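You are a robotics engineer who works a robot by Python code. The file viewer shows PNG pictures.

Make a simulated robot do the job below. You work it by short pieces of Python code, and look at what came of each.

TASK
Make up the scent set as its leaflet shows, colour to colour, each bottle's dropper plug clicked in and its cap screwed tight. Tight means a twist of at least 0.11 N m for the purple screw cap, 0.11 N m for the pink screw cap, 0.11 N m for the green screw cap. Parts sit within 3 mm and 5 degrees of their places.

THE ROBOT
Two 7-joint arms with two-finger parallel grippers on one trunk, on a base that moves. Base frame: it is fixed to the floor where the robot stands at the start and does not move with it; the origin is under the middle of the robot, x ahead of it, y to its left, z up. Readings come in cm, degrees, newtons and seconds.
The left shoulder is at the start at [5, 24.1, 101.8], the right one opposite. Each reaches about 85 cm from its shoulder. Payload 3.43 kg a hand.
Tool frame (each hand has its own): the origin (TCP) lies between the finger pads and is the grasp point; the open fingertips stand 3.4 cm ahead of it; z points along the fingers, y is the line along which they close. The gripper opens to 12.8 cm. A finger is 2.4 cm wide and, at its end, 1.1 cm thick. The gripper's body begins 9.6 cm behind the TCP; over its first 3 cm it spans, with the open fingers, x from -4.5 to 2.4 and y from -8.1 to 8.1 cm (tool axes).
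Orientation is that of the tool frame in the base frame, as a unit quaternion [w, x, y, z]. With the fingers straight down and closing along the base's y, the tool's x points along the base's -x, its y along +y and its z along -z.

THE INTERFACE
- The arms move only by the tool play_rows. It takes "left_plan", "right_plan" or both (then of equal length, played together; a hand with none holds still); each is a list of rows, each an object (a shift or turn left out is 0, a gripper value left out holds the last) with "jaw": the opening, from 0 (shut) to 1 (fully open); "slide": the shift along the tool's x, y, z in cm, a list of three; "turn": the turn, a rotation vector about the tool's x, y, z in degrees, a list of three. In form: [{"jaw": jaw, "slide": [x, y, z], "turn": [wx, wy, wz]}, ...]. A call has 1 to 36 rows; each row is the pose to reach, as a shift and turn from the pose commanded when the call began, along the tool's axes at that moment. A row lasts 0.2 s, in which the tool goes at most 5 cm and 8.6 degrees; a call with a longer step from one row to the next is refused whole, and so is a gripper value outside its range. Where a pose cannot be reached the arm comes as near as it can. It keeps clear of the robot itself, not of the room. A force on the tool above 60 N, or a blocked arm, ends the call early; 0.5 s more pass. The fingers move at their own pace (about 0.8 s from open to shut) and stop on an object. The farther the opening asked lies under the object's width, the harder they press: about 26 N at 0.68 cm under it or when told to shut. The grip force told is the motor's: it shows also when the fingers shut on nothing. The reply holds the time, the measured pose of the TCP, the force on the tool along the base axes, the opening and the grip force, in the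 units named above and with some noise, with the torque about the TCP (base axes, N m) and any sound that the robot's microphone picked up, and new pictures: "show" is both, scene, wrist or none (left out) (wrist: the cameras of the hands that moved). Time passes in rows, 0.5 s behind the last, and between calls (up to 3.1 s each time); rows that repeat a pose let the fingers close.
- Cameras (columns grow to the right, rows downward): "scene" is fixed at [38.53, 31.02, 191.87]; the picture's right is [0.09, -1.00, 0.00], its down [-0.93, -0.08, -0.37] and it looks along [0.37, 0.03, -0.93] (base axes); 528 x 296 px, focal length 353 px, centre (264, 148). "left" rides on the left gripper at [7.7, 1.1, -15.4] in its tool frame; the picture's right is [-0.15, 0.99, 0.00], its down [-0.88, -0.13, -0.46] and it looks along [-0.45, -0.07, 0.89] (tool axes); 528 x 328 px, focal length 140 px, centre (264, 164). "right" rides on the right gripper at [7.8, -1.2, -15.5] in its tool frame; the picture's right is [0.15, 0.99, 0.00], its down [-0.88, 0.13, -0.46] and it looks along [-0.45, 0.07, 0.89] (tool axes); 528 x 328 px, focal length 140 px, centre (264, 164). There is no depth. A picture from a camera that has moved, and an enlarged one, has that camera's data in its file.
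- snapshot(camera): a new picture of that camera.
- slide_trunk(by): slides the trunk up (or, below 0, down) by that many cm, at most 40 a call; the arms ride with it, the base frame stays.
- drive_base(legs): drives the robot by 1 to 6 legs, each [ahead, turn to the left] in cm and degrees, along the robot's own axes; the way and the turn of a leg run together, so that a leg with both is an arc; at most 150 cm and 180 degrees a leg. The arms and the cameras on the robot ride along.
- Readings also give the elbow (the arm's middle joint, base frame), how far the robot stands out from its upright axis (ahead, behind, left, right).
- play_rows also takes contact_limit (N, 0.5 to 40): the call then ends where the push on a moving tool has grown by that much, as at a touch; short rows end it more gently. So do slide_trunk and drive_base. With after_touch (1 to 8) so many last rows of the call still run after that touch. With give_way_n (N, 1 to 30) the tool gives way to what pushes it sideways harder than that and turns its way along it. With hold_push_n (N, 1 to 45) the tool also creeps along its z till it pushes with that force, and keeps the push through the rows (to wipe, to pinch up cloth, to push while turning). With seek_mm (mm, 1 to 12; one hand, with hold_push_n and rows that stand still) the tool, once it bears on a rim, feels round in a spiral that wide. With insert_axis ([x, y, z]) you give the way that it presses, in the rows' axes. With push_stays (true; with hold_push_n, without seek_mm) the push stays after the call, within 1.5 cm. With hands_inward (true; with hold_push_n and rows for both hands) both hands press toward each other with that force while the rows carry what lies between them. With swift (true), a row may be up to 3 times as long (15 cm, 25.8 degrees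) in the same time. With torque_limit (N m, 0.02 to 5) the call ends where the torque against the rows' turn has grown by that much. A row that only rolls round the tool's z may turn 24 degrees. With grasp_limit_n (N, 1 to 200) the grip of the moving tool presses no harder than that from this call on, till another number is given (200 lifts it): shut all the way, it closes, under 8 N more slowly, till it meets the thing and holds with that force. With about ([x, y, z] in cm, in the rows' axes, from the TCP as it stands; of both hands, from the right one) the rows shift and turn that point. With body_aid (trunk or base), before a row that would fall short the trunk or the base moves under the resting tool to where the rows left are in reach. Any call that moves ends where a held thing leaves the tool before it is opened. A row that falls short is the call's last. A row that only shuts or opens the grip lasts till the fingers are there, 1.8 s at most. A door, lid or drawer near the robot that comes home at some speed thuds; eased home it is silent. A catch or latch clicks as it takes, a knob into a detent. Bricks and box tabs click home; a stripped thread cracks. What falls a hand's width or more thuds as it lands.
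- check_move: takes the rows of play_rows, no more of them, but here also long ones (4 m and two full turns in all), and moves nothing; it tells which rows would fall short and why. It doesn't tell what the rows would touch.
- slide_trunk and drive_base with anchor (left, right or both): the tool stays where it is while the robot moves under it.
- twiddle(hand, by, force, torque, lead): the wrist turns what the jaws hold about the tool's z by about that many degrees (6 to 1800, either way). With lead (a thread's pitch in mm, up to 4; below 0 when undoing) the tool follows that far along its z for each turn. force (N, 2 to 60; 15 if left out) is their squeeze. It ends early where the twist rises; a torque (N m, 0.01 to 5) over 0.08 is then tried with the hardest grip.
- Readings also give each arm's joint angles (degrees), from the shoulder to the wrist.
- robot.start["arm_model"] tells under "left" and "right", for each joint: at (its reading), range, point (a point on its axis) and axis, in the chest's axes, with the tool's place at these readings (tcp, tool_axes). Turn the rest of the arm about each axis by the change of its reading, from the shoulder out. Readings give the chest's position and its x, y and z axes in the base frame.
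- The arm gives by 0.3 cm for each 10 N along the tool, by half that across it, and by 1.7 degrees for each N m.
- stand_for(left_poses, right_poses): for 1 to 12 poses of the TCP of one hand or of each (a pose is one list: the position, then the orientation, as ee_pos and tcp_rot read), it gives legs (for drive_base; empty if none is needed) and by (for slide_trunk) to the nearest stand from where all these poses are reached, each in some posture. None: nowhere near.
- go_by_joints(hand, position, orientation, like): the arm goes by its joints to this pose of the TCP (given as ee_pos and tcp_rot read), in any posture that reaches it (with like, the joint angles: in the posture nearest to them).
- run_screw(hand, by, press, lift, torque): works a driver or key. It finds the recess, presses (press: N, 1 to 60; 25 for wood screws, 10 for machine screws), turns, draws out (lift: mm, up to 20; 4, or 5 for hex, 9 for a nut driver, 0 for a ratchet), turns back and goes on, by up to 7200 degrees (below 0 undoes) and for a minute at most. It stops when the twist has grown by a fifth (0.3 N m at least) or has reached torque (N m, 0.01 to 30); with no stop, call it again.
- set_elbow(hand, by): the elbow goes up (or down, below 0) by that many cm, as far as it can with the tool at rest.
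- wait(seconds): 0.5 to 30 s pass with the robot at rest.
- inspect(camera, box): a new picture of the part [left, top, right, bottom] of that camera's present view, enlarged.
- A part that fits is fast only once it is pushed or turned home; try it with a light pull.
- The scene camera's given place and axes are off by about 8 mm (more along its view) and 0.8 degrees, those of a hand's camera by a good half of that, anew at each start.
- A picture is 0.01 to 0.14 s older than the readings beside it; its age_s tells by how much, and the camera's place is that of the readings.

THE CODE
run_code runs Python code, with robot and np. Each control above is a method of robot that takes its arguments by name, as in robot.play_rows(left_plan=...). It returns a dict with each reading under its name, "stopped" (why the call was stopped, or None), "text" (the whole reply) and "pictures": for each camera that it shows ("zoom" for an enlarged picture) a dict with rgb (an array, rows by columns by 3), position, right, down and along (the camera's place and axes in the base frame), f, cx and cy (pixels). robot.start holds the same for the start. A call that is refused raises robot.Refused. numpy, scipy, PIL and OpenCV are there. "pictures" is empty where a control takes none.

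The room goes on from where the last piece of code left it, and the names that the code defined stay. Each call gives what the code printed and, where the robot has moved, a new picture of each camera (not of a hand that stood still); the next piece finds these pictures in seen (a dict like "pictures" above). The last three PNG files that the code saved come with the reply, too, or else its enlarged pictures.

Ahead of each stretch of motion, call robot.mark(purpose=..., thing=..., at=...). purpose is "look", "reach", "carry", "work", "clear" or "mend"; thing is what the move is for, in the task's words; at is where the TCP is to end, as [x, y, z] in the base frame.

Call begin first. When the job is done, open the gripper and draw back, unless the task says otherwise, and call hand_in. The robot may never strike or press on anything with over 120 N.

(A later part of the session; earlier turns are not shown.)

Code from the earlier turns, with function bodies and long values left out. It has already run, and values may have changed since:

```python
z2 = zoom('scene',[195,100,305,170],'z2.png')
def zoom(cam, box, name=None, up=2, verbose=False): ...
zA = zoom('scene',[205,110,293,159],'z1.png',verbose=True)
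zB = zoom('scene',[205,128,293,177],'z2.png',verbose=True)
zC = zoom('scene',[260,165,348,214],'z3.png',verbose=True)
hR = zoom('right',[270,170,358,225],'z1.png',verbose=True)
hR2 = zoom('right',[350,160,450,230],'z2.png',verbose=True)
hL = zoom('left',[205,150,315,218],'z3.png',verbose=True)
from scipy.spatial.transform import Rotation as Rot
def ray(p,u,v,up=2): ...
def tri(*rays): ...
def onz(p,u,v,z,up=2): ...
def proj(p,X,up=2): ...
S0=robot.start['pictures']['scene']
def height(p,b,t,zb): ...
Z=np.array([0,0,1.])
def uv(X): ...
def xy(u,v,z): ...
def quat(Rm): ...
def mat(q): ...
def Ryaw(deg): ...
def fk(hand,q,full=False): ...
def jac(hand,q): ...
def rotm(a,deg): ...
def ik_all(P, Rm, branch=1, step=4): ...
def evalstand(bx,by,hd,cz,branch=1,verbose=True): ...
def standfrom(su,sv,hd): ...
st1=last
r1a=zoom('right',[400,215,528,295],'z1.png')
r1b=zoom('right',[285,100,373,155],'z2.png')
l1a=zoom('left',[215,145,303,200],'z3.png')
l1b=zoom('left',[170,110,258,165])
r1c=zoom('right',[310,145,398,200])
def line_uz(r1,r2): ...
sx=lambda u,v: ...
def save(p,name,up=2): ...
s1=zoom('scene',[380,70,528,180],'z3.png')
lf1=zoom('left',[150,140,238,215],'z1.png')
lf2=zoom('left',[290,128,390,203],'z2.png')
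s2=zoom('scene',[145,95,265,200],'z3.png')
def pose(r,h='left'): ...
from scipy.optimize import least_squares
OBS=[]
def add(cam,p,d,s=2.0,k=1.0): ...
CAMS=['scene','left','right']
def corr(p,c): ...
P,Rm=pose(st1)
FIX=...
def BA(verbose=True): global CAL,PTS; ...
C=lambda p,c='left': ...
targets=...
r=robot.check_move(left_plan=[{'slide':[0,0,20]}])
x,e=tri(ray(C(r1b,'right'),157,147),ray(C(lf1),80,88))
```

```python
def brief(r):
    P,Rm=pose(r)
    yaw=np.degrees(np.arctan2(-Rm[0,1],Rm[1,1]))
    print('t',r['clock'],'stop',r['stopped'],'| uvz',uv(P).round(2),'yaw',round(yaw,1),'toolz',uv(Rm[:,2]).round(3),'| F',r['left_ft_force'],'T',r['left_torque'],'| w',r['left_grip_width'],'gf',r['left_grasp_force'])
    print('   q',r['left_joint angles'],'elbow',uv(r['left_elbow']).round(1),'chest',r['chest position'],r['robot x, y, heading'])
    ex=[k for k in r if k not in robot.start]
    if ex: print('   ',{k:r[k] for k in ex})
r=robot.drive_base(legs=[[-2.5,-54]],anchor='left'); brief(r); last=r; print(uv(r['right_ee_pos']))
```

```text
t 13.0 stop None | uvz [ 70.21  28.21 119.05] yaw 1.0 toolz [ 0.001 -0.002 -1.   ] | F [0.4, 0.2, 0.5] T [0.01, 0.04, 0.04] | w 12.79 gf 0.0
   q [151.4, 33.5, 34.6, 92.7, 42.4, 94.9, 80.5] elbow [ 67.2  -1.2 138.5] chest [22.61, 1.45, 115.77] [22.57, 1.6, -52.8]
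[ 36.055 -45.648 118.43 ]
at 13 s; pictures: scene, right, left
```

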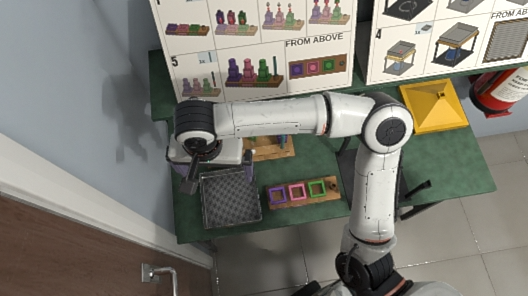

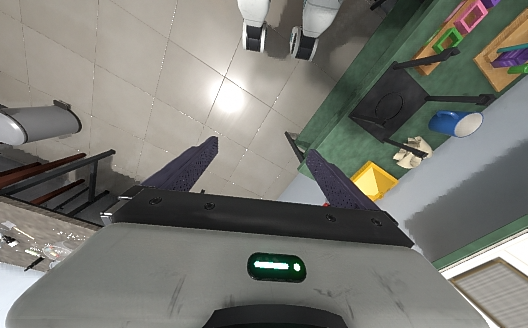

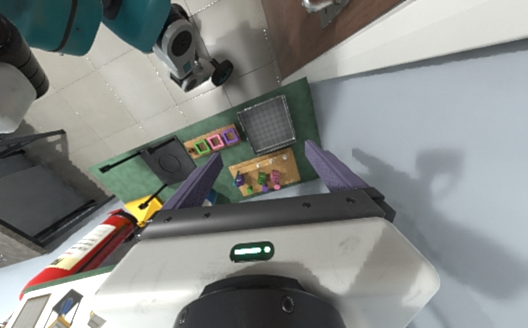

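```python
st2=last
r2a=zoom('right',[425,225,528,289],'z1.png')
r2b=zoom('right',[410,0,528,80],'z2.png')
def chest(r): return np.array(r['chest position'],float), np.array(r['chest axes'],float).T
def simik(q,path,Cc,Rb,kn=0.0):
    q=np.array(q,float); out=[]
    for P,Rm in path:
        Pt=Rb.T@(P-Cc); Rt=Rb.T@Rm
        for it in range(4):
            p,R_,J,pts=jac('left',q)
            e=np.r_[(Pt-p)/100,Rot.from_matrix(Rt@R_.T).as_rotvec()]
            q=q+np.degrees(np.linalg.pinv(J)@e)
        out.append((q.copy(),uv(Cc+Rb@fk('left',q,True)[2][3])))
    return out
q=np.array(st1['left_joint angles']); P,Rm=pose(st1)
for s in np.linspace(0,1,30):
    Cc=chest(st1)[0]*(1-s)+chest(st2)[0]*s; o=simik(q,[(P,Rm)],Cc,rotm(Z,2-55*s)); q=o[-1][0]
print(o[-1])
def line(A,B,n=20):
    return [(A[0]*(1-s)+B[0]*s, Rot.from_rotvec(Rot.from_matrix(B[1]@A[1].T).as_rotvec()*s).as_matrix()@A[1]) for s in np.linspace(0,1,n+1)[1:]]
A=pose(st2); q=st2['left_joint angles']
for t in [(77,8.5,92,14),(92,8.3,84,14),(72,13.3,85,14),(95.7,24,84,-17),(72,0.5,85,14),(101.6,23,83,10),(72,0.5,95,14)]:
    B=(xy(*t[:3]),Ryaw(t[3])); o=simik(q,line(A,B),*chest(st2)); q=o[-1][0]; A=B; print(t,q.round(),o[-1][1].round())
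```

```text
(array([152.52 ,  34.123,  33.735,  92.523,  42.132,  94.167,  80.893]), array([ 67.241,  -1.015, 138.757]))
(77, 8.5, 92, 14) [115.  20.  95. 126.  78.  66. 105.] [ 68. -18. 128.]
(92, 8.3, 84, 14) [102.  37. 109.  87.  78.  64. 127.] [ 74. -12. 120.]
(72, 13.3, 85, 14) [112.  35. 104. 130.  93.  58.  83.] [ 73. -12. 124.]
(95.7, 24, 84, -17) [101.  65. 107.  59.  71.  70.  96.] [ 77.   2. 117.]
(72, 0.5, 85, 14) [114.  10. 117. 136.  95.  52. 105.] [ 64. -22. 127.]
(101.6, 23, 83, 10) [ 83.  76. 127.  29.  64.  74. 141.] [ 77.   8. 114.]
(72, 0.5, 95, 14) [118.  -2.  96. 138.  74.  66. 116.] [ 58. -24. 130.]
at 13 s; pictures: z1.png, z2.png
```

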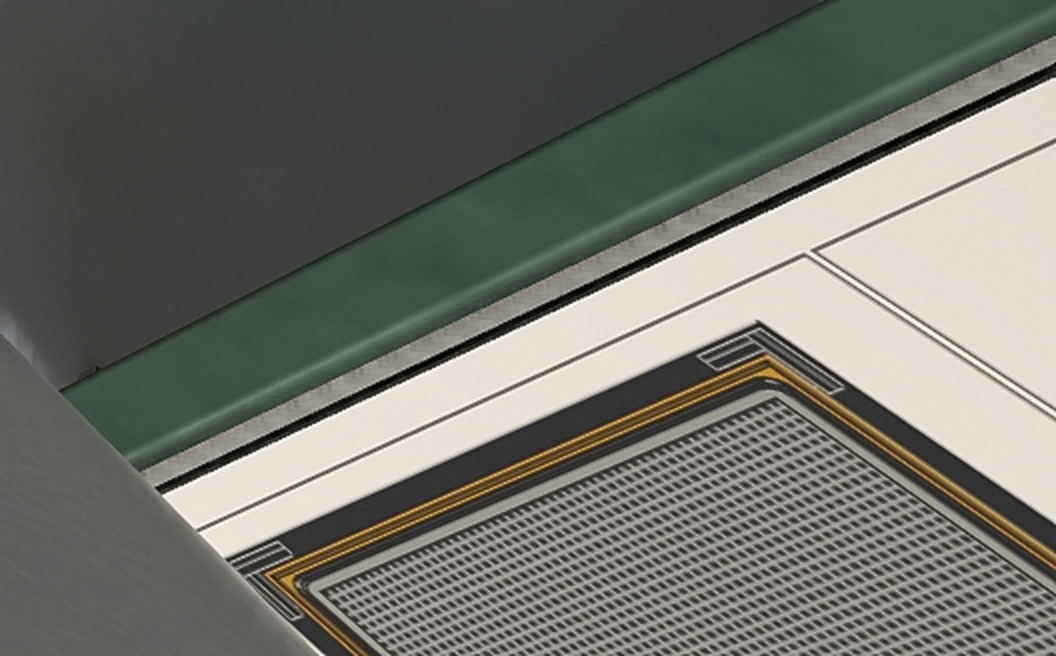

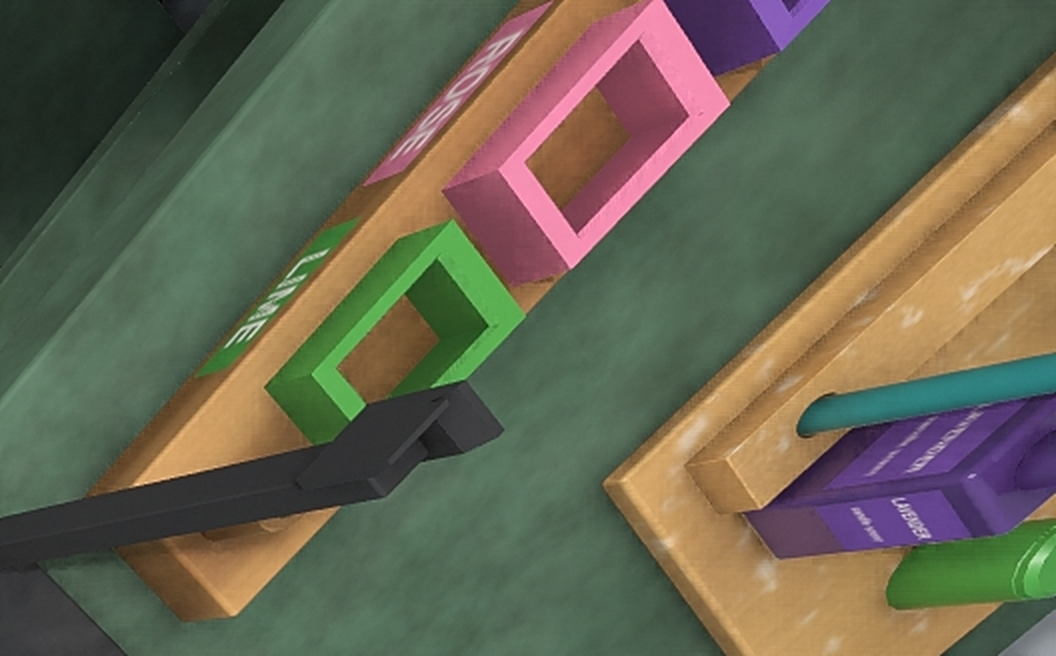

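```python
add('right',r2b,dict(gFR=(312,374),gFL=(452,219),gBL=(526,317),pFR=(499,169),pBR=(571,269),pBL=(731,101),bFR=(616,486),rFR=(725,457),sBR=(235,615),vBR=(781,50)),3)
FULL=12.8
def rows_for(start, wps, jaw=None, speed=20., wspeed=38., blend=0.0, ease=True, jaw0=None):
    """wps: list of (P,R). Smooth polyline with rounded corners; returns rows relative to start, and the path"""
    pts=[start]+list(wps); dense=[start]
    for A,B in zip(pts[:-1],pts[1:]):
        n=max(2,int(max(np.linalg.norm(B[0]-A[0])/0.05, np.degrees(Rot.from_matrix(B[1]@A[1].T).magnitude())/0.5)))
        dense+=line(A,B,n)
    Pd=np.array([d[0] for d in dense]); Wd=np.array([Rot.from_matrix(start[1].T@d[1]).as_rotvec() for d in dense])
    k=int(blend/0.05)
    if k>0:
        def sm(A):
            B=A.copy(); cs=np.r_[np.zeros((1,3)),np.cumsum(A,0)]
            for i in range(len(A)):
                h=min(k,i,len(A)-1-i); B[i]=(cs[i+h+1]-cs[i-h])/(2*h+1)
            return B
        Pd=sm(Pd); Wd=sm(Wd)
    dt=np.maximum(np.linalg.norm(np.diff(Pd,axis=0),axis=1)/speed, np.degrees(np.linalg.norm(np.diff(Wd,axis=0),axis=1))/wspeed)
    T=np.r_[0,np.cumsum(dt)]; n=max(1,int(np.ceil(T[-1]/0.2+(1.0 if ease else 0))))
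    w=np.ones(n)
    if ease and n>2: w[0]=0.55; w[-1]=0.45
    ts=np.cumsum(w)/w.sum()*T[-1]; rows=[]; path=[]
    for i,t in enumerate(ts):
        p=np.array([np.interp(t,T,Pd[:,j]) for j in range(3)]); wv=np.array([np.interp(t,T,Wd[:,j]) for j in range(3)])
        row={'slide':[float(x) for x in start[1].T@(p-start[0])],'turn':[float(x) for x in np.degrees(wv)]}
        if jaw is not None: row['jaw']=float(np.clip(jaw/FULL,0,1))
        rows.append(row); path.append((p,start[1]@Rot.from_rotvec(wv).as_matrix()))
    return rows,path
def W(u,v,z,yaw=13.7,lean=0): return (xy(u,v,z), Ryaw(yaw)@rotm([0,1,0],-lean))
def play(rows,**kw):
    global last
    r=robot.play_rows(left_plan=rows,**kw); last=r; brief(r); return r
def go(wps,jaw=None,speed=20.,wspeed=38.,blend=0.,hold=0,start=None,**kw):
    rows,path=rows_for(start or pose(last),wps,jaw,speed,wspeed,blend)
    rows+= [rows[-1]]*hold
    return play(rows,**kw)
r=go([W(76,11,94)],jaw=6.0,speed=23)
st3=last
l3=robot.snapshot(camera='left')['pictures']['left']
save(l3,'z1.png')
```

```text
t 15.2 stop None | uvz [76.09 11.05 93.84] yaw 13.9 toolz [-0.004 -0.004 -1.   ] | F [-0.5, -0.1, 0.3] T [0.0, 0.0, -0.01] | w 5.99 gf 0.0
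   q [117.6, 22.7, 89.7, 125.6, 74.3, 67.2, 101.5] elbow [ 69.1 -16.1 128.5] chest [22.61, 1.44, 115.77] [22.57, 1.6, -52.8]
    {"left joints allow a turn about the tool's z of": [320.0, -70.0]}
at 15 s; pictures: scene, left, z1.png
```

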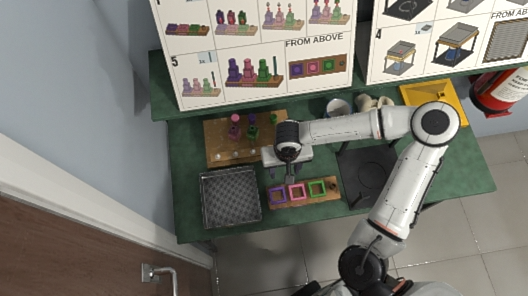

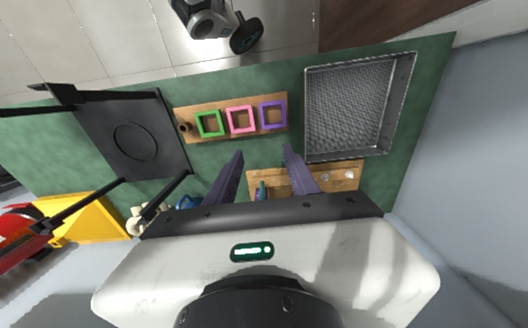

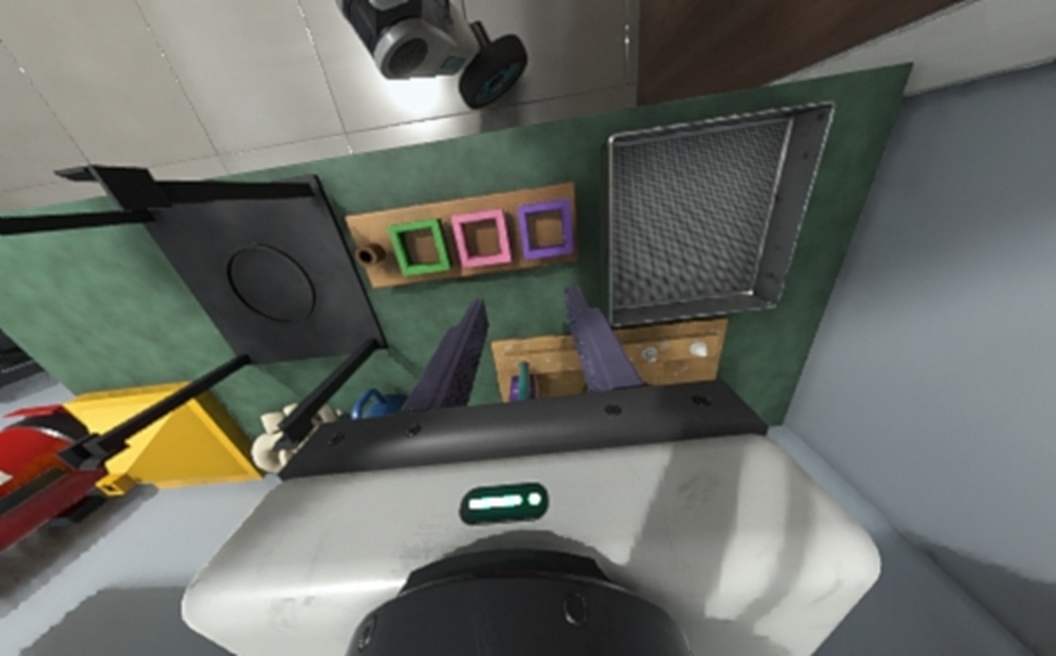

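```python
l3a=zoom('left',[168,80,296,160],'z1.png')
l3b=zoom('left',[220,138,320,205],'z2.png')
l3c=zoom('left',[296,140,396,202],'z3.png')
s3=zoom('scene',[245,110,345,195])
l3d=zoom('left',[295,35,425,116])
```

```text
at 15 s; pictures: z1.png, z2.png, z3.png
```

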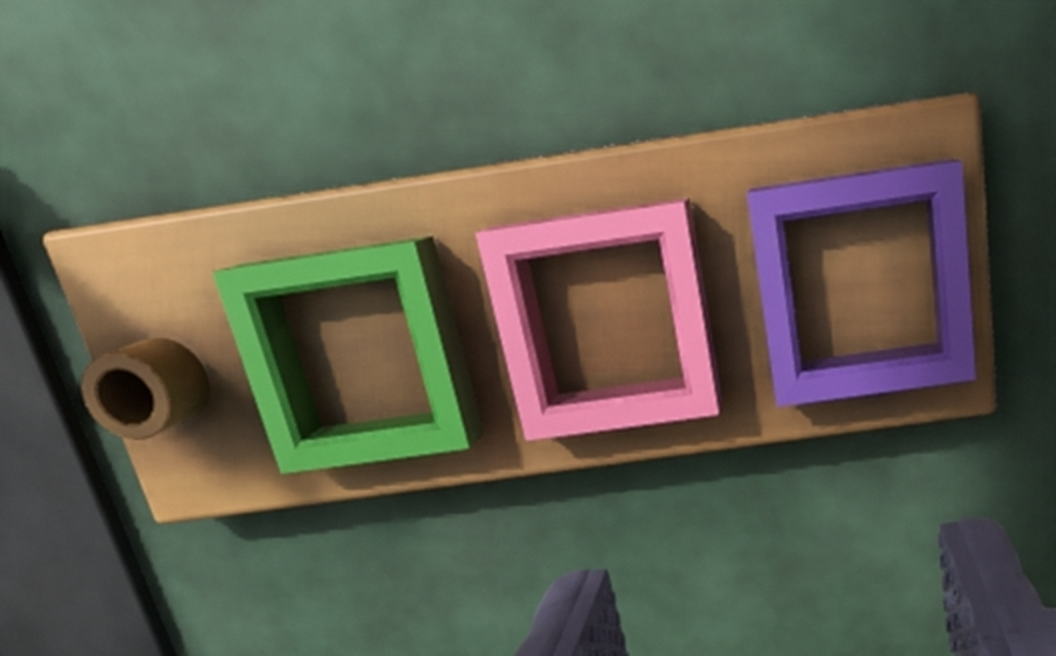

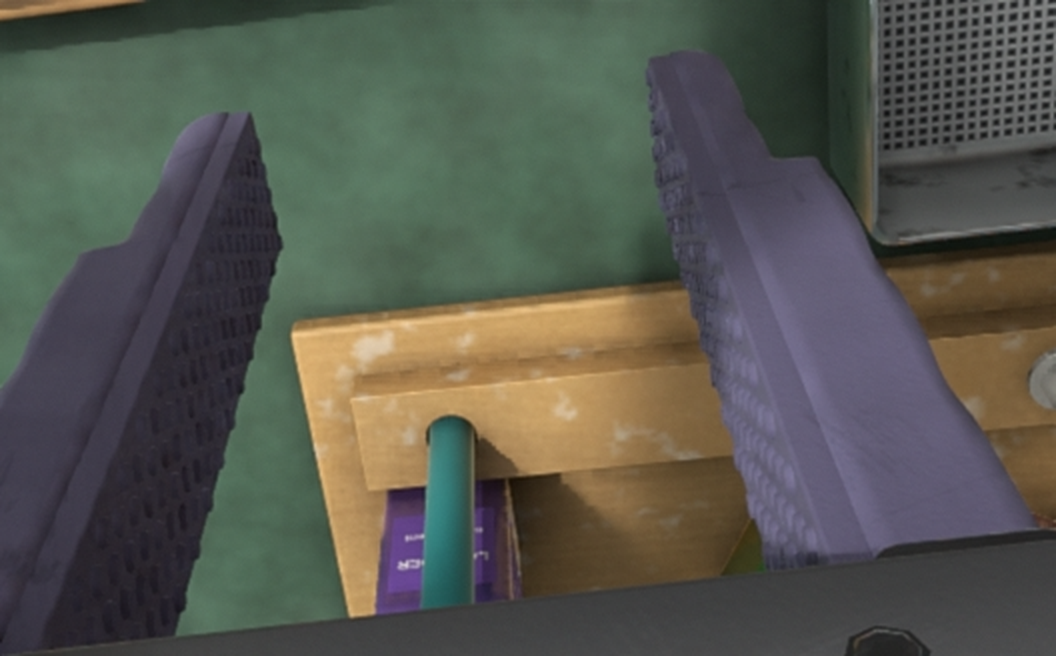

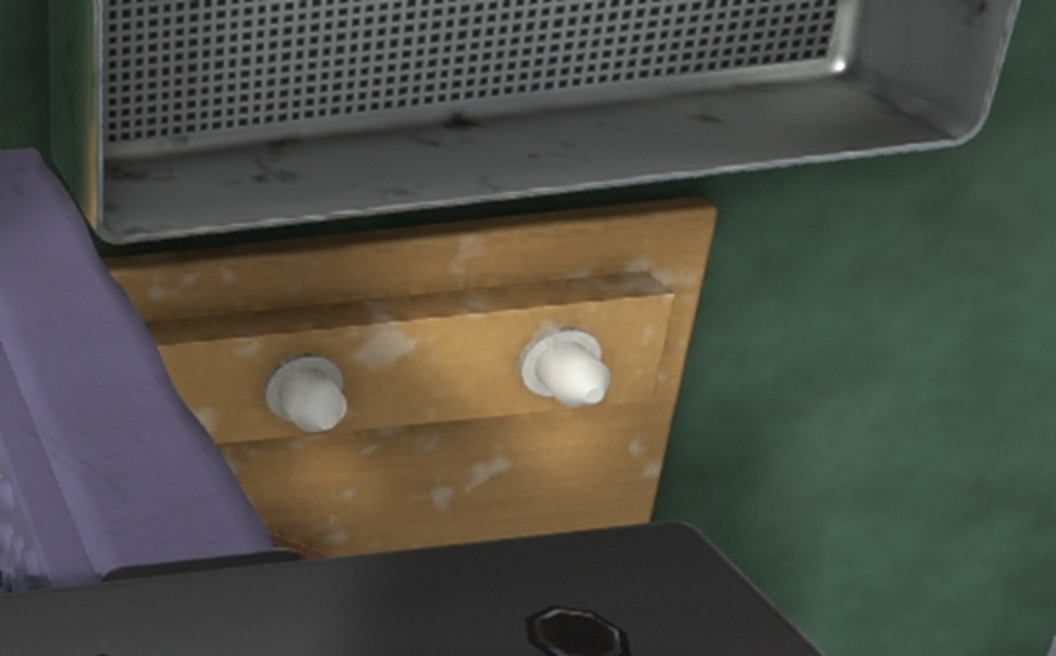

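```python
OBS[:]=[o for o in OBS if not (o[1] is l1b and o[2] in ('vFR','vFL'))]
add('left',l3a,dict(gFR=(215,271),gFL=(416,242),gBL=(469,448),gBR=(281,474),pFR=(475,234),pFL=(684,203),pBL=(719,414),pBR=(526,440),vFR=(747,193),vFL=(963,162),vBL=(975,379),vBR=(777,406),tube=(125,395),sFR=(44,237),sBR=(157,523),sBL=(995,411),sFL=(976,96)))
add('left',l3b,dict(bFR=(292,331),rFR=(351,399),rBR=(368,490)))
add('left',l3c,dict(bFL=(717,208),rFL=(672,293)))
add('scene',zB,dict(rBR=(1002,179))); add('right',r2b,dict(rBR=(760,510)),3)
P,Rm=pose(st3); w=st3['left_grip_width']/2
FIX+=[('left',l3b,P+Rm@[1.12,-w,3.4],249,113,7),('left',l3b,P+Rm@[-1.12,-w,3.4],283,243,7),('left',l3b,P+Rm@[1.12,w,3.4],648,59,7)]
BA()
print('top edge',line_uz(ray(C(s2,'scene'),900,38),ray(C(r1a,'right'),500,172)))
print('bot edge',line_uz(ray(C(s2,'scene'),900,57),ray(C(r1a,'right'),500,114)))
print('bot edge',line_uz(ray(C(s2,'scene'),900,57),ray(C(r2a,'right'),500,165)),line_uz(ray(C(r1a,'right'),500,114),ray(C(r2a,'right'),500,165)))
print('top edge',line_uz(ray(C(s2,'scene'),900,38),ray(C(r2a,'right'),500,268)))
def toolplane(p,r,u,v,ax,val):
    P,Rm=pose(r); o,d=ray(C(p),u,v); o=Rm.T@(o-P); d=Rm.T@d; return o+d*(val-o[ax])/d[ax]
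for pt in [(648,59),(720,60),(745,110),(772,157),(818,158),(870,245),(930,345),(1035,528),(829,562),(700,110)]: print(pt,toolplane(l3b,st3,*pt,0,1.12).round(2))
for pt in [(249,113),(190,130),(130,243),(80,256),(0,388),(42,650)]: print(pt,toolplane(l3b,st3,*pt,0,1.12).round(2))
```

```text
rms 0.40878360830838
scene [-0.075  0.345  0.721  0.349 -0.36   0.835] [0.421 0.282 0.188 0.149 0.215 0.125]
left [ 0.11  -0.088 -0.815  0.301  0.149 -0.429] [0.075 0.079 0.162 0.158 0.135 0.133]
right [0.104 0.316 0.669 0.239 0.095 0.666] [0.178 0.179 0.227 0.166 0.198 0.121]
big [] fix [[0.5, -0.3], [0.4, 0.3], [0.3, 0.0], [-0.2, -0.1], [-0.2, 0.3], [-0.4, 0.1], [1.1, -0.1], [0.4, -0.0], [0.2, 0.1]]
bBL [103.76  34.59  78.45] [0.18 0.14 0.28]
bBR [103.43   4.77  78.28] [0.17 0.11 0.26]
bFL [86.  34.9 78.3] [0.13 0.11 0.24]
bFR [85.58  4.98 78.09] [0.13 0.08 0.22]
gBL [74.45  3.12 81.39] [0.1  0.07 0.2 ]
gBR [74.44 -1.79 81.43] [0.1  0.08 0.21]
gFL [69.55  3.16 81.32] [0.09 0.07 0.2 ]
gFR [69.53 -1.76 81.37] [0.09 0.07 0.2 ]
gcap [99.36  9.98 81.82] [0.24 0.1  0.39]
gneck [94.44 18.01 85.79] [0.13 0.09 0.22]
lf1 [ 87.78  24.29 116.81] [0.14 0.16 0.19]
lf2 [ 88.68  11.41 118.35] [0.16 0.15 0.2 ]
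lf3 [ 89.71  23.55 120.2 ] [0.15 0.17 0.18]
pBL [74.44  9.53 81.42] [0.1  0.07 0.2 ]
pBR [74.47  4.59 81.35] [0.1  0.07 0.2 ]
pFL [69.53  9.56 81.33] [0.09 0.07 0.22]
pFR [69.53  4.58 81.35] [0.09 0.07 0.21]
pcap [101.29  23.19  81.88] [0.29 0.11 0.48]
pneck [95.46 24.14 85.78] [0.14 0.09 0.23]
rBL [90.08 33.25 80.32] [0.37 0.17 0.85]
rBR [89.95  6.42 79.52] [0.13 0.09 0.22]
rFL [87.41 33.4  79.56] [0.13 0.1  0.23]
rFR [87.    6.5  79.48] [0.12 0.08 0.21]
rod [88.42  8.97 89.94] [0.17 0.08 0.3 ]
sBL [75.71 16.57 79.87] [0.1  0.07 0.22]
sBR [75.68 -6.49 79.73] [0.1  0.08 0.21]
sFL [68.28 16.63 79.6 ] [0.09 0.07 0.2 ]
sFR [68.25 -6.46 79.72] [0.1  0.08 0.22]
tFL [65.33 37.48 81.73] [0.14 0.16 0.24]
tFR [65.25 19.76 81.66] [0.15 0.13 0.24]
tube [71.93 -4.64 81.96] [0.1  0.08 0.21]
vBL [74.43 15.9  81.5 ] [0.1  0.07 0.21]
vBR [74.47 11.   81.37] [0.1  0.07 0.2 ]
vFL [69.55 15.97 81.32] [0.09 0.07 0.23]
vFR [69.52 11.02 81.31] [0.09 0.07 0.22]
vcap [100.57  17.46  81.94] [0.26 0.1  0.44]
vneck [91.94  8.48 85.84] [0.19 0.09 0.34]
top edge [ 86.636  13.335 115.627]
bot edge [ 86.48   13.352 114.227]
bot edge [ 86.558  13.338 114.083] [ 86.817  21.325 113.99 ]
top edge [ 86.803  13.304 115.326]
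(648, 59) [1.12 3.   3.48]
(720, 60) [1.12 4.   3.02]
(745, 110) [1.12 4.   0.97]
(772, 157) [ 1.12  4.04 -0.66]
(818, 158) [ 1.12  4.55 -0.86]
(870, 245) [ 1.12  4.56 -3.24]
(930, 345) [ 1.12  4.57 -5.31]
(1035, 528) [ 1.12  4.55 -7.98]
(829, 562) [ 1.12  2.99 -8.11]
(700, 110) [1.12 3.43 1.18]
(249, 113) [ 1.12 -3.11  3.45]
(190, 130) [ 1.12 -3.96  3.05]
(130, 243) [ 1.12 -4.02 -0.77]
(80, 256) [ 1.12 -4.62 -0.97]
(0, 388) [ 1.12 -4.69 -4.01]
(42, 650) [ 1.12 -3.06 -8.13]
at 15 s; pictures: none, as the robot has not moved
```

```python
cA=C(zA,'scene')
print('bottle h',height(cA,(611,390),(611,308),78.25), height(cA,(392,390),(382,312),78.25))
def sq(p,c,z):
    P=np.array([onz(p,u,v,z) for u,v in c]) # BL,BR,FR,FL
    a=P[0]-P[3]+P[1]-P[2]; b=P[0]-P[1]+P[3]-P[2]
    return uv(P.mean(0)).round(2),[round(float(np.linalg.norm(P[i]-P[(i+1)%4])),2) for i in range(4)], round(np.degrees(np.arctan2(a[1],a[0])),1),round(np.degrees(np.arctan2(b[1],b[0]))-90,1)
for n,c in dict(pink=[(317,180),(424,216),(382,313),(269,275)],green=[(533,181),(646,209),(612,309),(497,280)],purple=[(852,230),(972,212),(994,314),(872,332)]).items():
    print(n,sq(cA,c,84.0))
for n,pt in dict(p=(341,221),g=(568,221),v=(926,249)).items(): print(n,uv(onz(cA,*pt,85.8)))
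def forearm_clear(q,Cc,Rb):
    pts=fk('left',q,True)[2]; E=uv(Cc+Rb@pts[3]); Wr=uv(Cc+Rb@pts[5]); m=99; mp=99
    for s in np.linspace(0,1,31):
        X=E*(1-s)+Wr*s; rad=4.3 if s<0.15 else (3.4 if s>0.95 else 3.0)
        m=min(m,np.hypot(max(86.5-X[0],0),max(114-X[2],0))-rad)
        for po in [(64.5,-9.2),(83.5,-9.6),(65.5,-28.5),(83.5,-28)]: mp=min(mp,np.linalg.norm([X[0]-po[0],X[1]-po[1],max(X[2]-94.6,0)])-rad-0.8)
    return round(m,1),round(mp,1)
Cc,Rb=chest(last); A0=pose(last)
for sw in (65,75):
    s=[s for s in ik_all(Rb.T@(A0[0]-Cc),Rb.T@A0[1],1,step=5) if s[0]==sw][0]; q=s[2]; A=A0; print(sw,uv(Cc+Rb@s[3]),q)
    for t in [(82,8.5,84,14),(92,8.3,84,14),(72,13.3,85,14),(95.5,24,85.4,-17),(72,0.5,85,14),(89,30.6,83,14),(72,7,92,14),(101.3,23.2,84.5,10),(72,0.5,95,14),(88,9,85.5,14),(72,-4.6,86,14)]:
        B=W(*t); o=simik(q,line(A,B),Cc,Rb); q=o[-1][0]; A=B; print(t,q.round(),o[-1][1].round(),forearm_clear(q,Cc,Rb),min(forearm_clear(x[0],Cc,Rb)[1] for x in o))
```

```text
bottle h (np.float64(5.78530002719134), [0.09, 0.09]) (np.float64(5.47326296897171), [0.08, 0.08])
pink (array([95.57, 24.11, 84.  ]), [3.23, 3.15, 3.38, 3.17], np.float64(-17.2), np.float64(-16.0))
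green (array([94.56, 17.95, 84.  ]), [3.29, 3.19, 3.32, 3.18], np.float64(-12.8), np.float64(-11.3))
purple (array([92.11,  8.49, 84.  ]), [3.4, 3.16, 3.42, 3.15], np.float64(13.9), np.float64(13.3))
p [95.489 24.151 85.8  ]
g [94.444 18.005 85.8  ]
v [91.969  8.483 85.8  ]
65 [ 70.364 -15.881 105.603] [ 67.576  25.57   84.656 125.564  98.208 114.033  98.168]
(82, 8.5, 84, 14) [ 65.  19.  98. 112. 112. 100. 115.] [ 68. -18. 103.] (np.float64(4.4), np.float64(6.6)) 6.6
(92, 8.3, 84, 14) [ 66.  30.  95.  87. 111.  96. 130.] [ 72. -14. 105.] (np.float64(3.0), np.float64(8.3)) 6.7
(72, 13.3, 85, 14) [ 60.  22. 105. 130. 113. 105.  94.] [ 68. -16. 101.] (np.float64(12.1), np.float64(4.2)) 4.2
(95.5, 24, 85.4, -17) [ 52.  58. 103.  61. 116.  97.  97.] [ 76.   1. 106.] (np.float64(1.6), np.float64(12.5)) 4.4
(72, 0.5, 85, 14) [ 67.  -5.  95. 136. 112. 102. 116.] [ 57. -25. 103.] (np.float64(12.1), np.float64(7.3)) 5.4
(89, 30.6, 83, 14) [ 46.  60. 118.  69. 113.  94. 113.] [ 76.   4. 105.] (np.float64(4.0), np.float64(13.8)) 4.7
(72, 7, 92, 14) [ 61.  14.  85. 137. 102. 119. 100.] [ 66. -19. 101.] (np.float64(11.1), np.float64(5.7)) 4.8
(101.3, 23.2, 84.5, 10) [ 51.  69. 107.  33. 114.  89. 139.] [ 76.   7. 109.] (np.float64(2.2), np.float64(17.9)) 5.5
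(72, 0.5, 95, 14) [ 64.   4.  72. 138.  95. 122. 110.] [ 61. -23. 103.] (np.float64(11.1), np.float64(5.6)) 5.6
(88, 9, 85.5, 14) [ 60.  26.  92.  99. 115. 105. 125.] [ 70. -14. 102.] (np.float64(1.5), np.float64(5.4)) 5.4
(72, -4.6, 86, 14) [ 63. -14.  86. 135. 111. 106. 129.] [ 52. -26. 102.] (np.float64(11.8), np.float64(8.7)) 5.1
75 [ 70.647 -17.434 109.887] [ 77.219  24.808  85.376 125.564  93.55  105.064  97.189]
(82, 8.5, 84, 14) [ 72.  21. 100. 112. 107.  92. 113.] [ 69. -19. 107.] (np.float64(4.4), np.float64(9.8)) 9.8
(92, 8.3, 84, 14) [ 73.  31.  98.  87. 105.  90. 128.] [ 72. -14. 108.] (np.float64(3.0), np.float64(10.4)) 9.9
(72, 13.3, 85, 14) [ 70.  24. 106. 130. 109.  97.  91.] [ 70. -17. 106.] (np.float64(12.1), np.float64(8.2)) 8.2
(95.5, 24, 85.4, -17) [ 61.  59. 104.  61. 108.  92.  95.] [ 77.   1. 108.] (np.float64(1.6), np.float64(13.4)) 8.3
(72, 0.5, 85, 14) [ 75.  -3. 100. 136. 108.  93. 113.] [ 58. -26. 108.] (np.float64(12.1), np.float64(9.8)) 8.2
(89, 30.6, 83, 14) [ 55.  63. 117.  69. 106.  89. 112.] [ 76.   3. 108.] (np.float64(4.0), np.float64(14.7)) 8.1
(72, 7, 92, 14) [ 70.  14.  86. 137.  98. 110.  98.] [ 66. -21. 106.] (np.float64(11.1), np.float64(8.5)) 8.5
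(101.3, 23.2, 84.5, 10) [ 57.  69. 110.  33. 106.  87. 138.] [ 77.   6. 110.] (np.float64(1.6), np.float64(18.2)) 9.0
(72, 0.5, 95, 14) [ 73.   2.  76. 138.  91. 112. 110.] [ 61. -25. 107.] (np.float64(11.1), np.float64(8.8)) 8.6
(88, 9, 85.5, 14) [ 67.  27.  95.  99. 109.  99. 122.] [ 71. -15. 105.] (np.float64(1.5), np.float64(8.6)) 8.1
(72, -4.6, 86, 14) [ 71. -14.  92. 135. 108.  99. 126.] [ 53. -28. 106.] (np.float64(11.8), np.float64(10.3)) 6.8
at 15 s; pictures: none, as the robot has not moved
```

```python
def mark(p,t,X): robot.mark(purpose=p,thing=t,at=[round(float(x),1) for x in X])
mark('reach','purple bottle',xy(92,8.5,83.6))
r=robot.set_elbow(hand='left',by=-19); last=r; brief(r)
if uv(r['left_elbow'])[2]<112:
    r=go([W(80,8.8,84.3),W(81.5,8.6,84.1)],jaw=6.0,speed=18,blend=1.5)
    print(forearm_clear(r['left_joint angles'],*chest(r)))
    st4=last
    l4a=zoom('left',[215,115,335,200],'z1.png')
    l4b=zoom('left',[160,20,340,132],'z2.png')
    l4c=zoom('left',[300,125,410,200],'z3.png')
```

```text
t 16.8 stop None | uvz [76.09 11.04 93.85] yaw 13.8 toolz [-0.004 -0.003 -1.   ] | F [0.6, 0.5, 1.0] T [-0.01, 0.02, 0.0] | w 5.99 gf 0.0
   q [79.1, 24.2, 85.7, 125.6, 92.9, 103.0, 97.5] elbow [ 70.4 -17.7 110.9] chest [22.59, 1.56, 115.83] [22.57, 1.6, -52.8]
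t 18.2 stop None | uvz [81.39  8.63 84.24] yaw 13.9 toolz [ 0.002  0.002 -1.   ] | F [-0.4, 0.0, 0.5] T [0.04, -0.01, 0.02] | w 5.99 gf 0.0
   q [78.1, 20.9, 101.7, 114.2, 103.3, 87.6, 110.2] elbow [ 69.5 -19.  109.6] chest [22.54, 1.39, 115.73] [22.57, 1.6, -52.8]
    {"left joints allow a turn about the tool's z of": [290.0, -60.0]}
(np.float64(4.6), np.float64(12.0))
at 18 s; pictures: scene, left, z1.png, z2.png, z3.png
```

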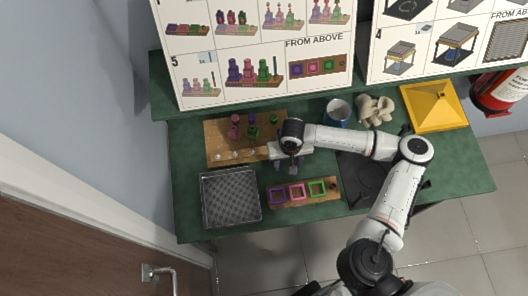

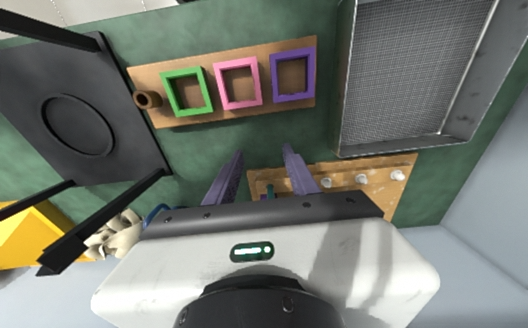

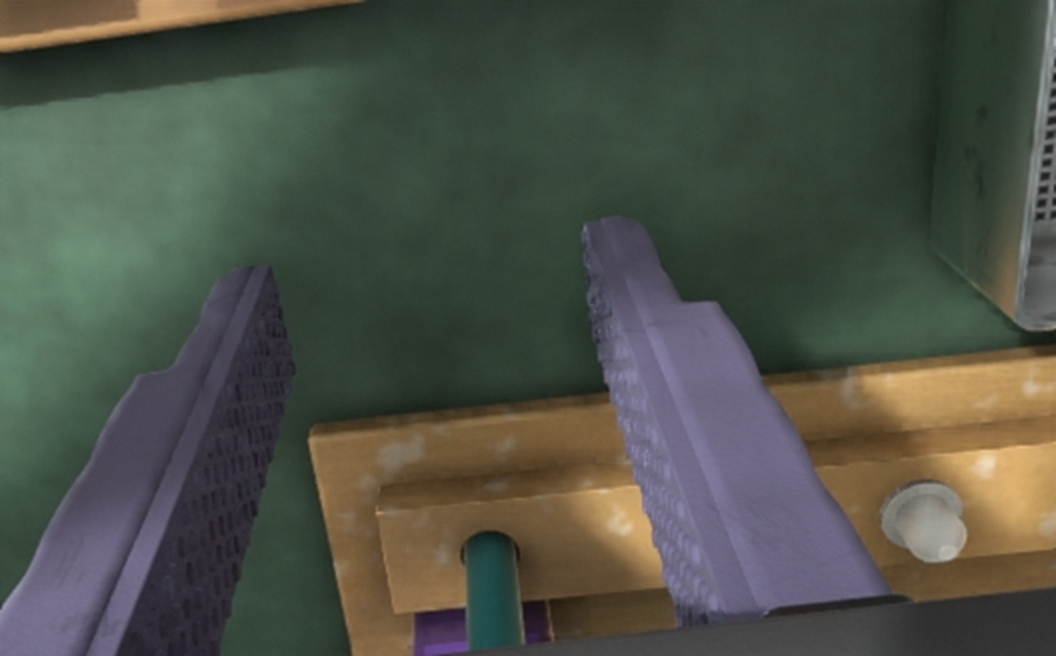

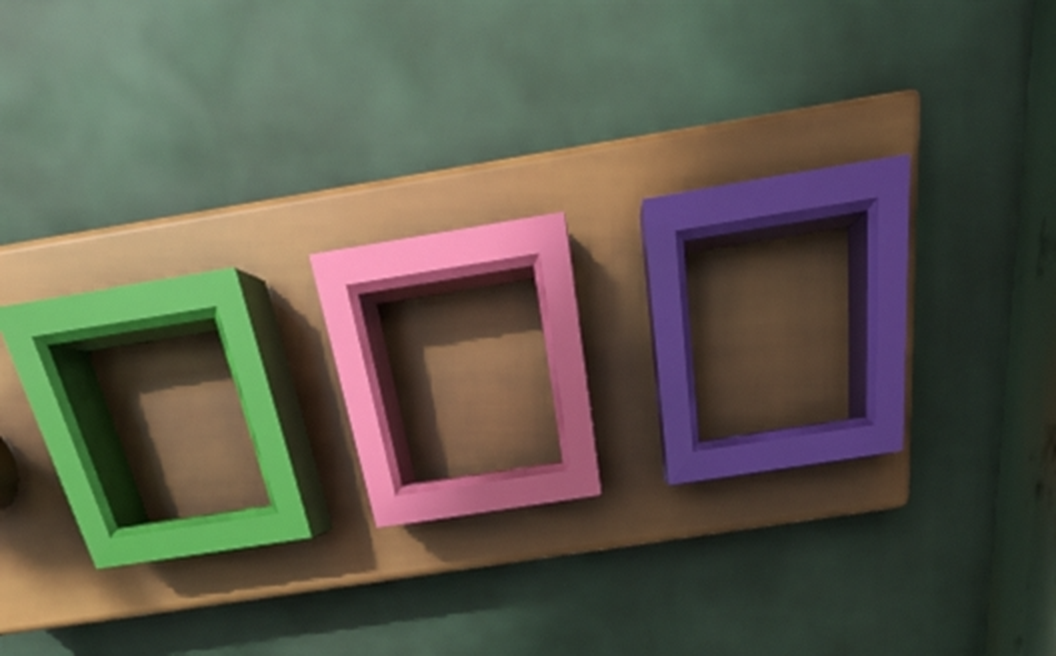

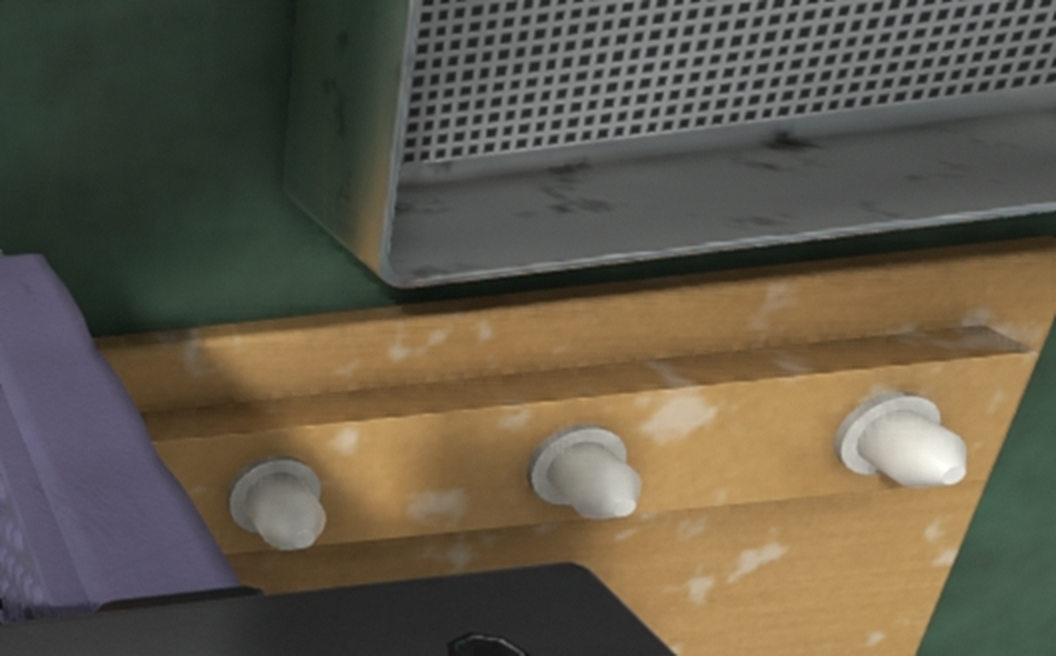

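```python
add('left',l4a,dict(bFR=(308,437),rFR=(376,512),rBR=(394,614)))
add('left',l4b,dict(gFL=(235,267),gBL=(312,538),gBR=(97,569),pFR=(310,255),pFL=(563,212),pBL=(602,494),pBR=(378,528),vFR=(644,199),vFL=(910,154),vBL=(902,451),vBR=(668,485),sFL=(919,90),sBL=(907,504)))
add('left',l4c,dict(rFL=(1032,349),tip3=(298,541),tip2=(623,508),tip1=(953,477)),2.5)
add('scene',zB,dict(tip1=(146,326),tip2=(359,297),tip3=(572,266)),2.5)
add('left',l3c,dict(tip1=(594,398),tip2=(325,425)),2.5)
add('right',r1c,dict(tip3=(533,241),tip2=(705,231),tip1=(877,223)),3)
BA()
print('bot edge',line_uz(ray(C(s2,'scene'),900,57),ray(C(r2a,'right'),500,165)))
for n,pt in dict(f3=(276,497),f2=(580,466),f1=(891,435)).items(): print(n,uv(onz(C(l4c),*pt,79.7)))
print('rod hole',uv(onz(C(l4a),490,554,79.5)))
```

```text
rms 0.42731800019402266
scene [-0.101  0.365  0.731  0.376 -0.331  0.87 ] [0.401 0.275 0.182 0.142 0.202 0.121]
left [ 0.14  -0.114 -0.782  0.244  0.115 -0.415] [0.063 0.063 0.16  0.131 0.116 0.128]
right [0.159 0.371 0.629 0.279 0.007 0.674] [0.159 0.168 0.213 0.154 0.175 0.119]
big [] fix [[0.4, -0.3], [0.3, 0.2], [0.1, 0.1], [-0.3, -0.0], [-0.2, 0.3], [-0.3, 0.1], [1.2, -0.1], [0.5, -0.0], [0.4, 0.1]]
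bBL [103.84  34.56  78.37] [0.16 0.13 0.25]
bBR [103.47   4.72  78.25] [0.16 0.1  0.24]
bFL [86.05 34.88 78.24] [0.12 0.1  0.22]
bFR [85.61  4.94 78.08] [0.11 0.07 0.2 ]
gBL [74.48  3.1  81.37] [0.09 0.06 0.19]
gBR [74.47 -1.82 81.4 ] [0.09 0.07 0.19]
gFL [69.55  3.13 81.35] [0.08 0.06 0.18]
gFR [69.54 -1.79 81.38] [0.09 0.07 0.19]
gcap [99.41  9.93 81.79] [0.23 0.09 0.38]
gneck [94.49 17.97 85.76] [0.12 0.08 0.2 ]
lf1 [ 87.82  24.26 116.79] [0.14 0.16 0.17]
lf2 [ 88.7   11.38 118.37] [0.15 0.15 0.18]
lf3 [ 89.74  23.52 120.18] [0.15 0.16 0.17]
pBL [74.47  9.52 81.4 ] [0.09 0.06 0.19]
pBR [74.49  4.57 81.34] [0.09 0.06 0.18]
pFL [69.55  9.52 81.35] [0.08 0.06 0.2 ]
pFR [69.55  4.57 81.34] [0.08 0.06 0.19]
pcap [101.36  23.14  81.81] [0.28 0.1  0.47]
pneck [95.51 24.1  85.74] [0.13 0.09 0.21]
rBL [90.18 33.22 80.17] [0.36 0.17 0.83]
rBR [90.    6.37 79.51] [0.12 0.07 0.2 ]
rFL [87.46 33.39 79.46] [0.11 0.09 0.2 ]
rFR [87.04  6.45 79.47] [0.11 0.07 0.2 ]
rod [88.46  8.93 89.9 ] [0.16 0.08 0.3 ]
sBL [75.75 16.54 79.83] [0.09 0.07 0.2 ]
sBR [75.7  -6.52 79.72] [0.1  0.07 0.2 ]
sFL [68.29 16.61 79.64] [0.09 0.07 0.18]
sFR [68.27 -6.48 79.73] [0.09 0.08 0.2 ]
tFL [65.38 37.46 81.7 ] [0.14 0.16 0.23]
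tFR [65.28 19.73 81.65] [0.14 0.13 0.22]
tip1 [88.9  30.88 81.2 ] [0.12 0.11 0.2 ]
tip2 [88.81 24.88 81.16] [0.12 0.1  0.21]
tip3 [88.81 18.88 81.05] [0.13 0.1  0.23]
tube [71.95 -4.67 81.96] [0.09 0.07 0.2 ]
vBL [74.47 15.87 81.46] [0.09 0.06 0.19]
vBR [74.49 10.97 81.37] [0.09 0.06 0.19]
vFL [69.56 15.94 81.34] [0.08 0.07 0.19]
vFR [69.55 11.01 81.3 ] [0.08 0.06 0.2 ]
vcap [100.64  17.42  81.89] [0.25 0.09 0.42]
vneck [91.98  8.44 85.8 ] [0.18 0.08 0.33]
bot edge [ 86.586  13.309 114.066]
f3 [88.73  18.921 79.7  ]
f2 [88.797 24.931 79.7  ]
f1 [88.881 30.92  79.7  ]
rod hole [88.596  8.87  79.5  ]
at 18 s; pictures: none, as the robot has not moved
```

```python
r=go([W(92.0,8.45,83.7)],jaw=5.0,speed=9)
print(forearm_clear(r['left_joint angles'],*chest(r)))
st5=last
l5a=zoom('left',[215,110,315,200],'z1.png')
l5b=zoom('left',[290,90,430,190],'z2.png')
s5=zoom('scene',[240,80,340,160],'z3.png')
```

```text
t 19.9 stop None | uvz [91.93  8.38 83.81] yaw 13.4 toolz [ 0.     0.004 -1.   ] | F [-0.6, 0.3, -0.2] T [-0.02, 0.01, -0.03] | w 5.01 gf 0.1
   q [76.8, 31.1, 100.1, 87.4, 101.0, 86.2, 126.3] elbow [ 72.6 -14.5 109.6] chest [22.61, 1.46, 115.81] [22.57, 1.6, -52.8]
    {"left joints allow a turn about the tool's z of": [310.0, -40.0]}
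(np.float64(3.0), np.float64(11.3))
at 20 s; pictures: scene, left, z1.png, z2.png, z3.png
```

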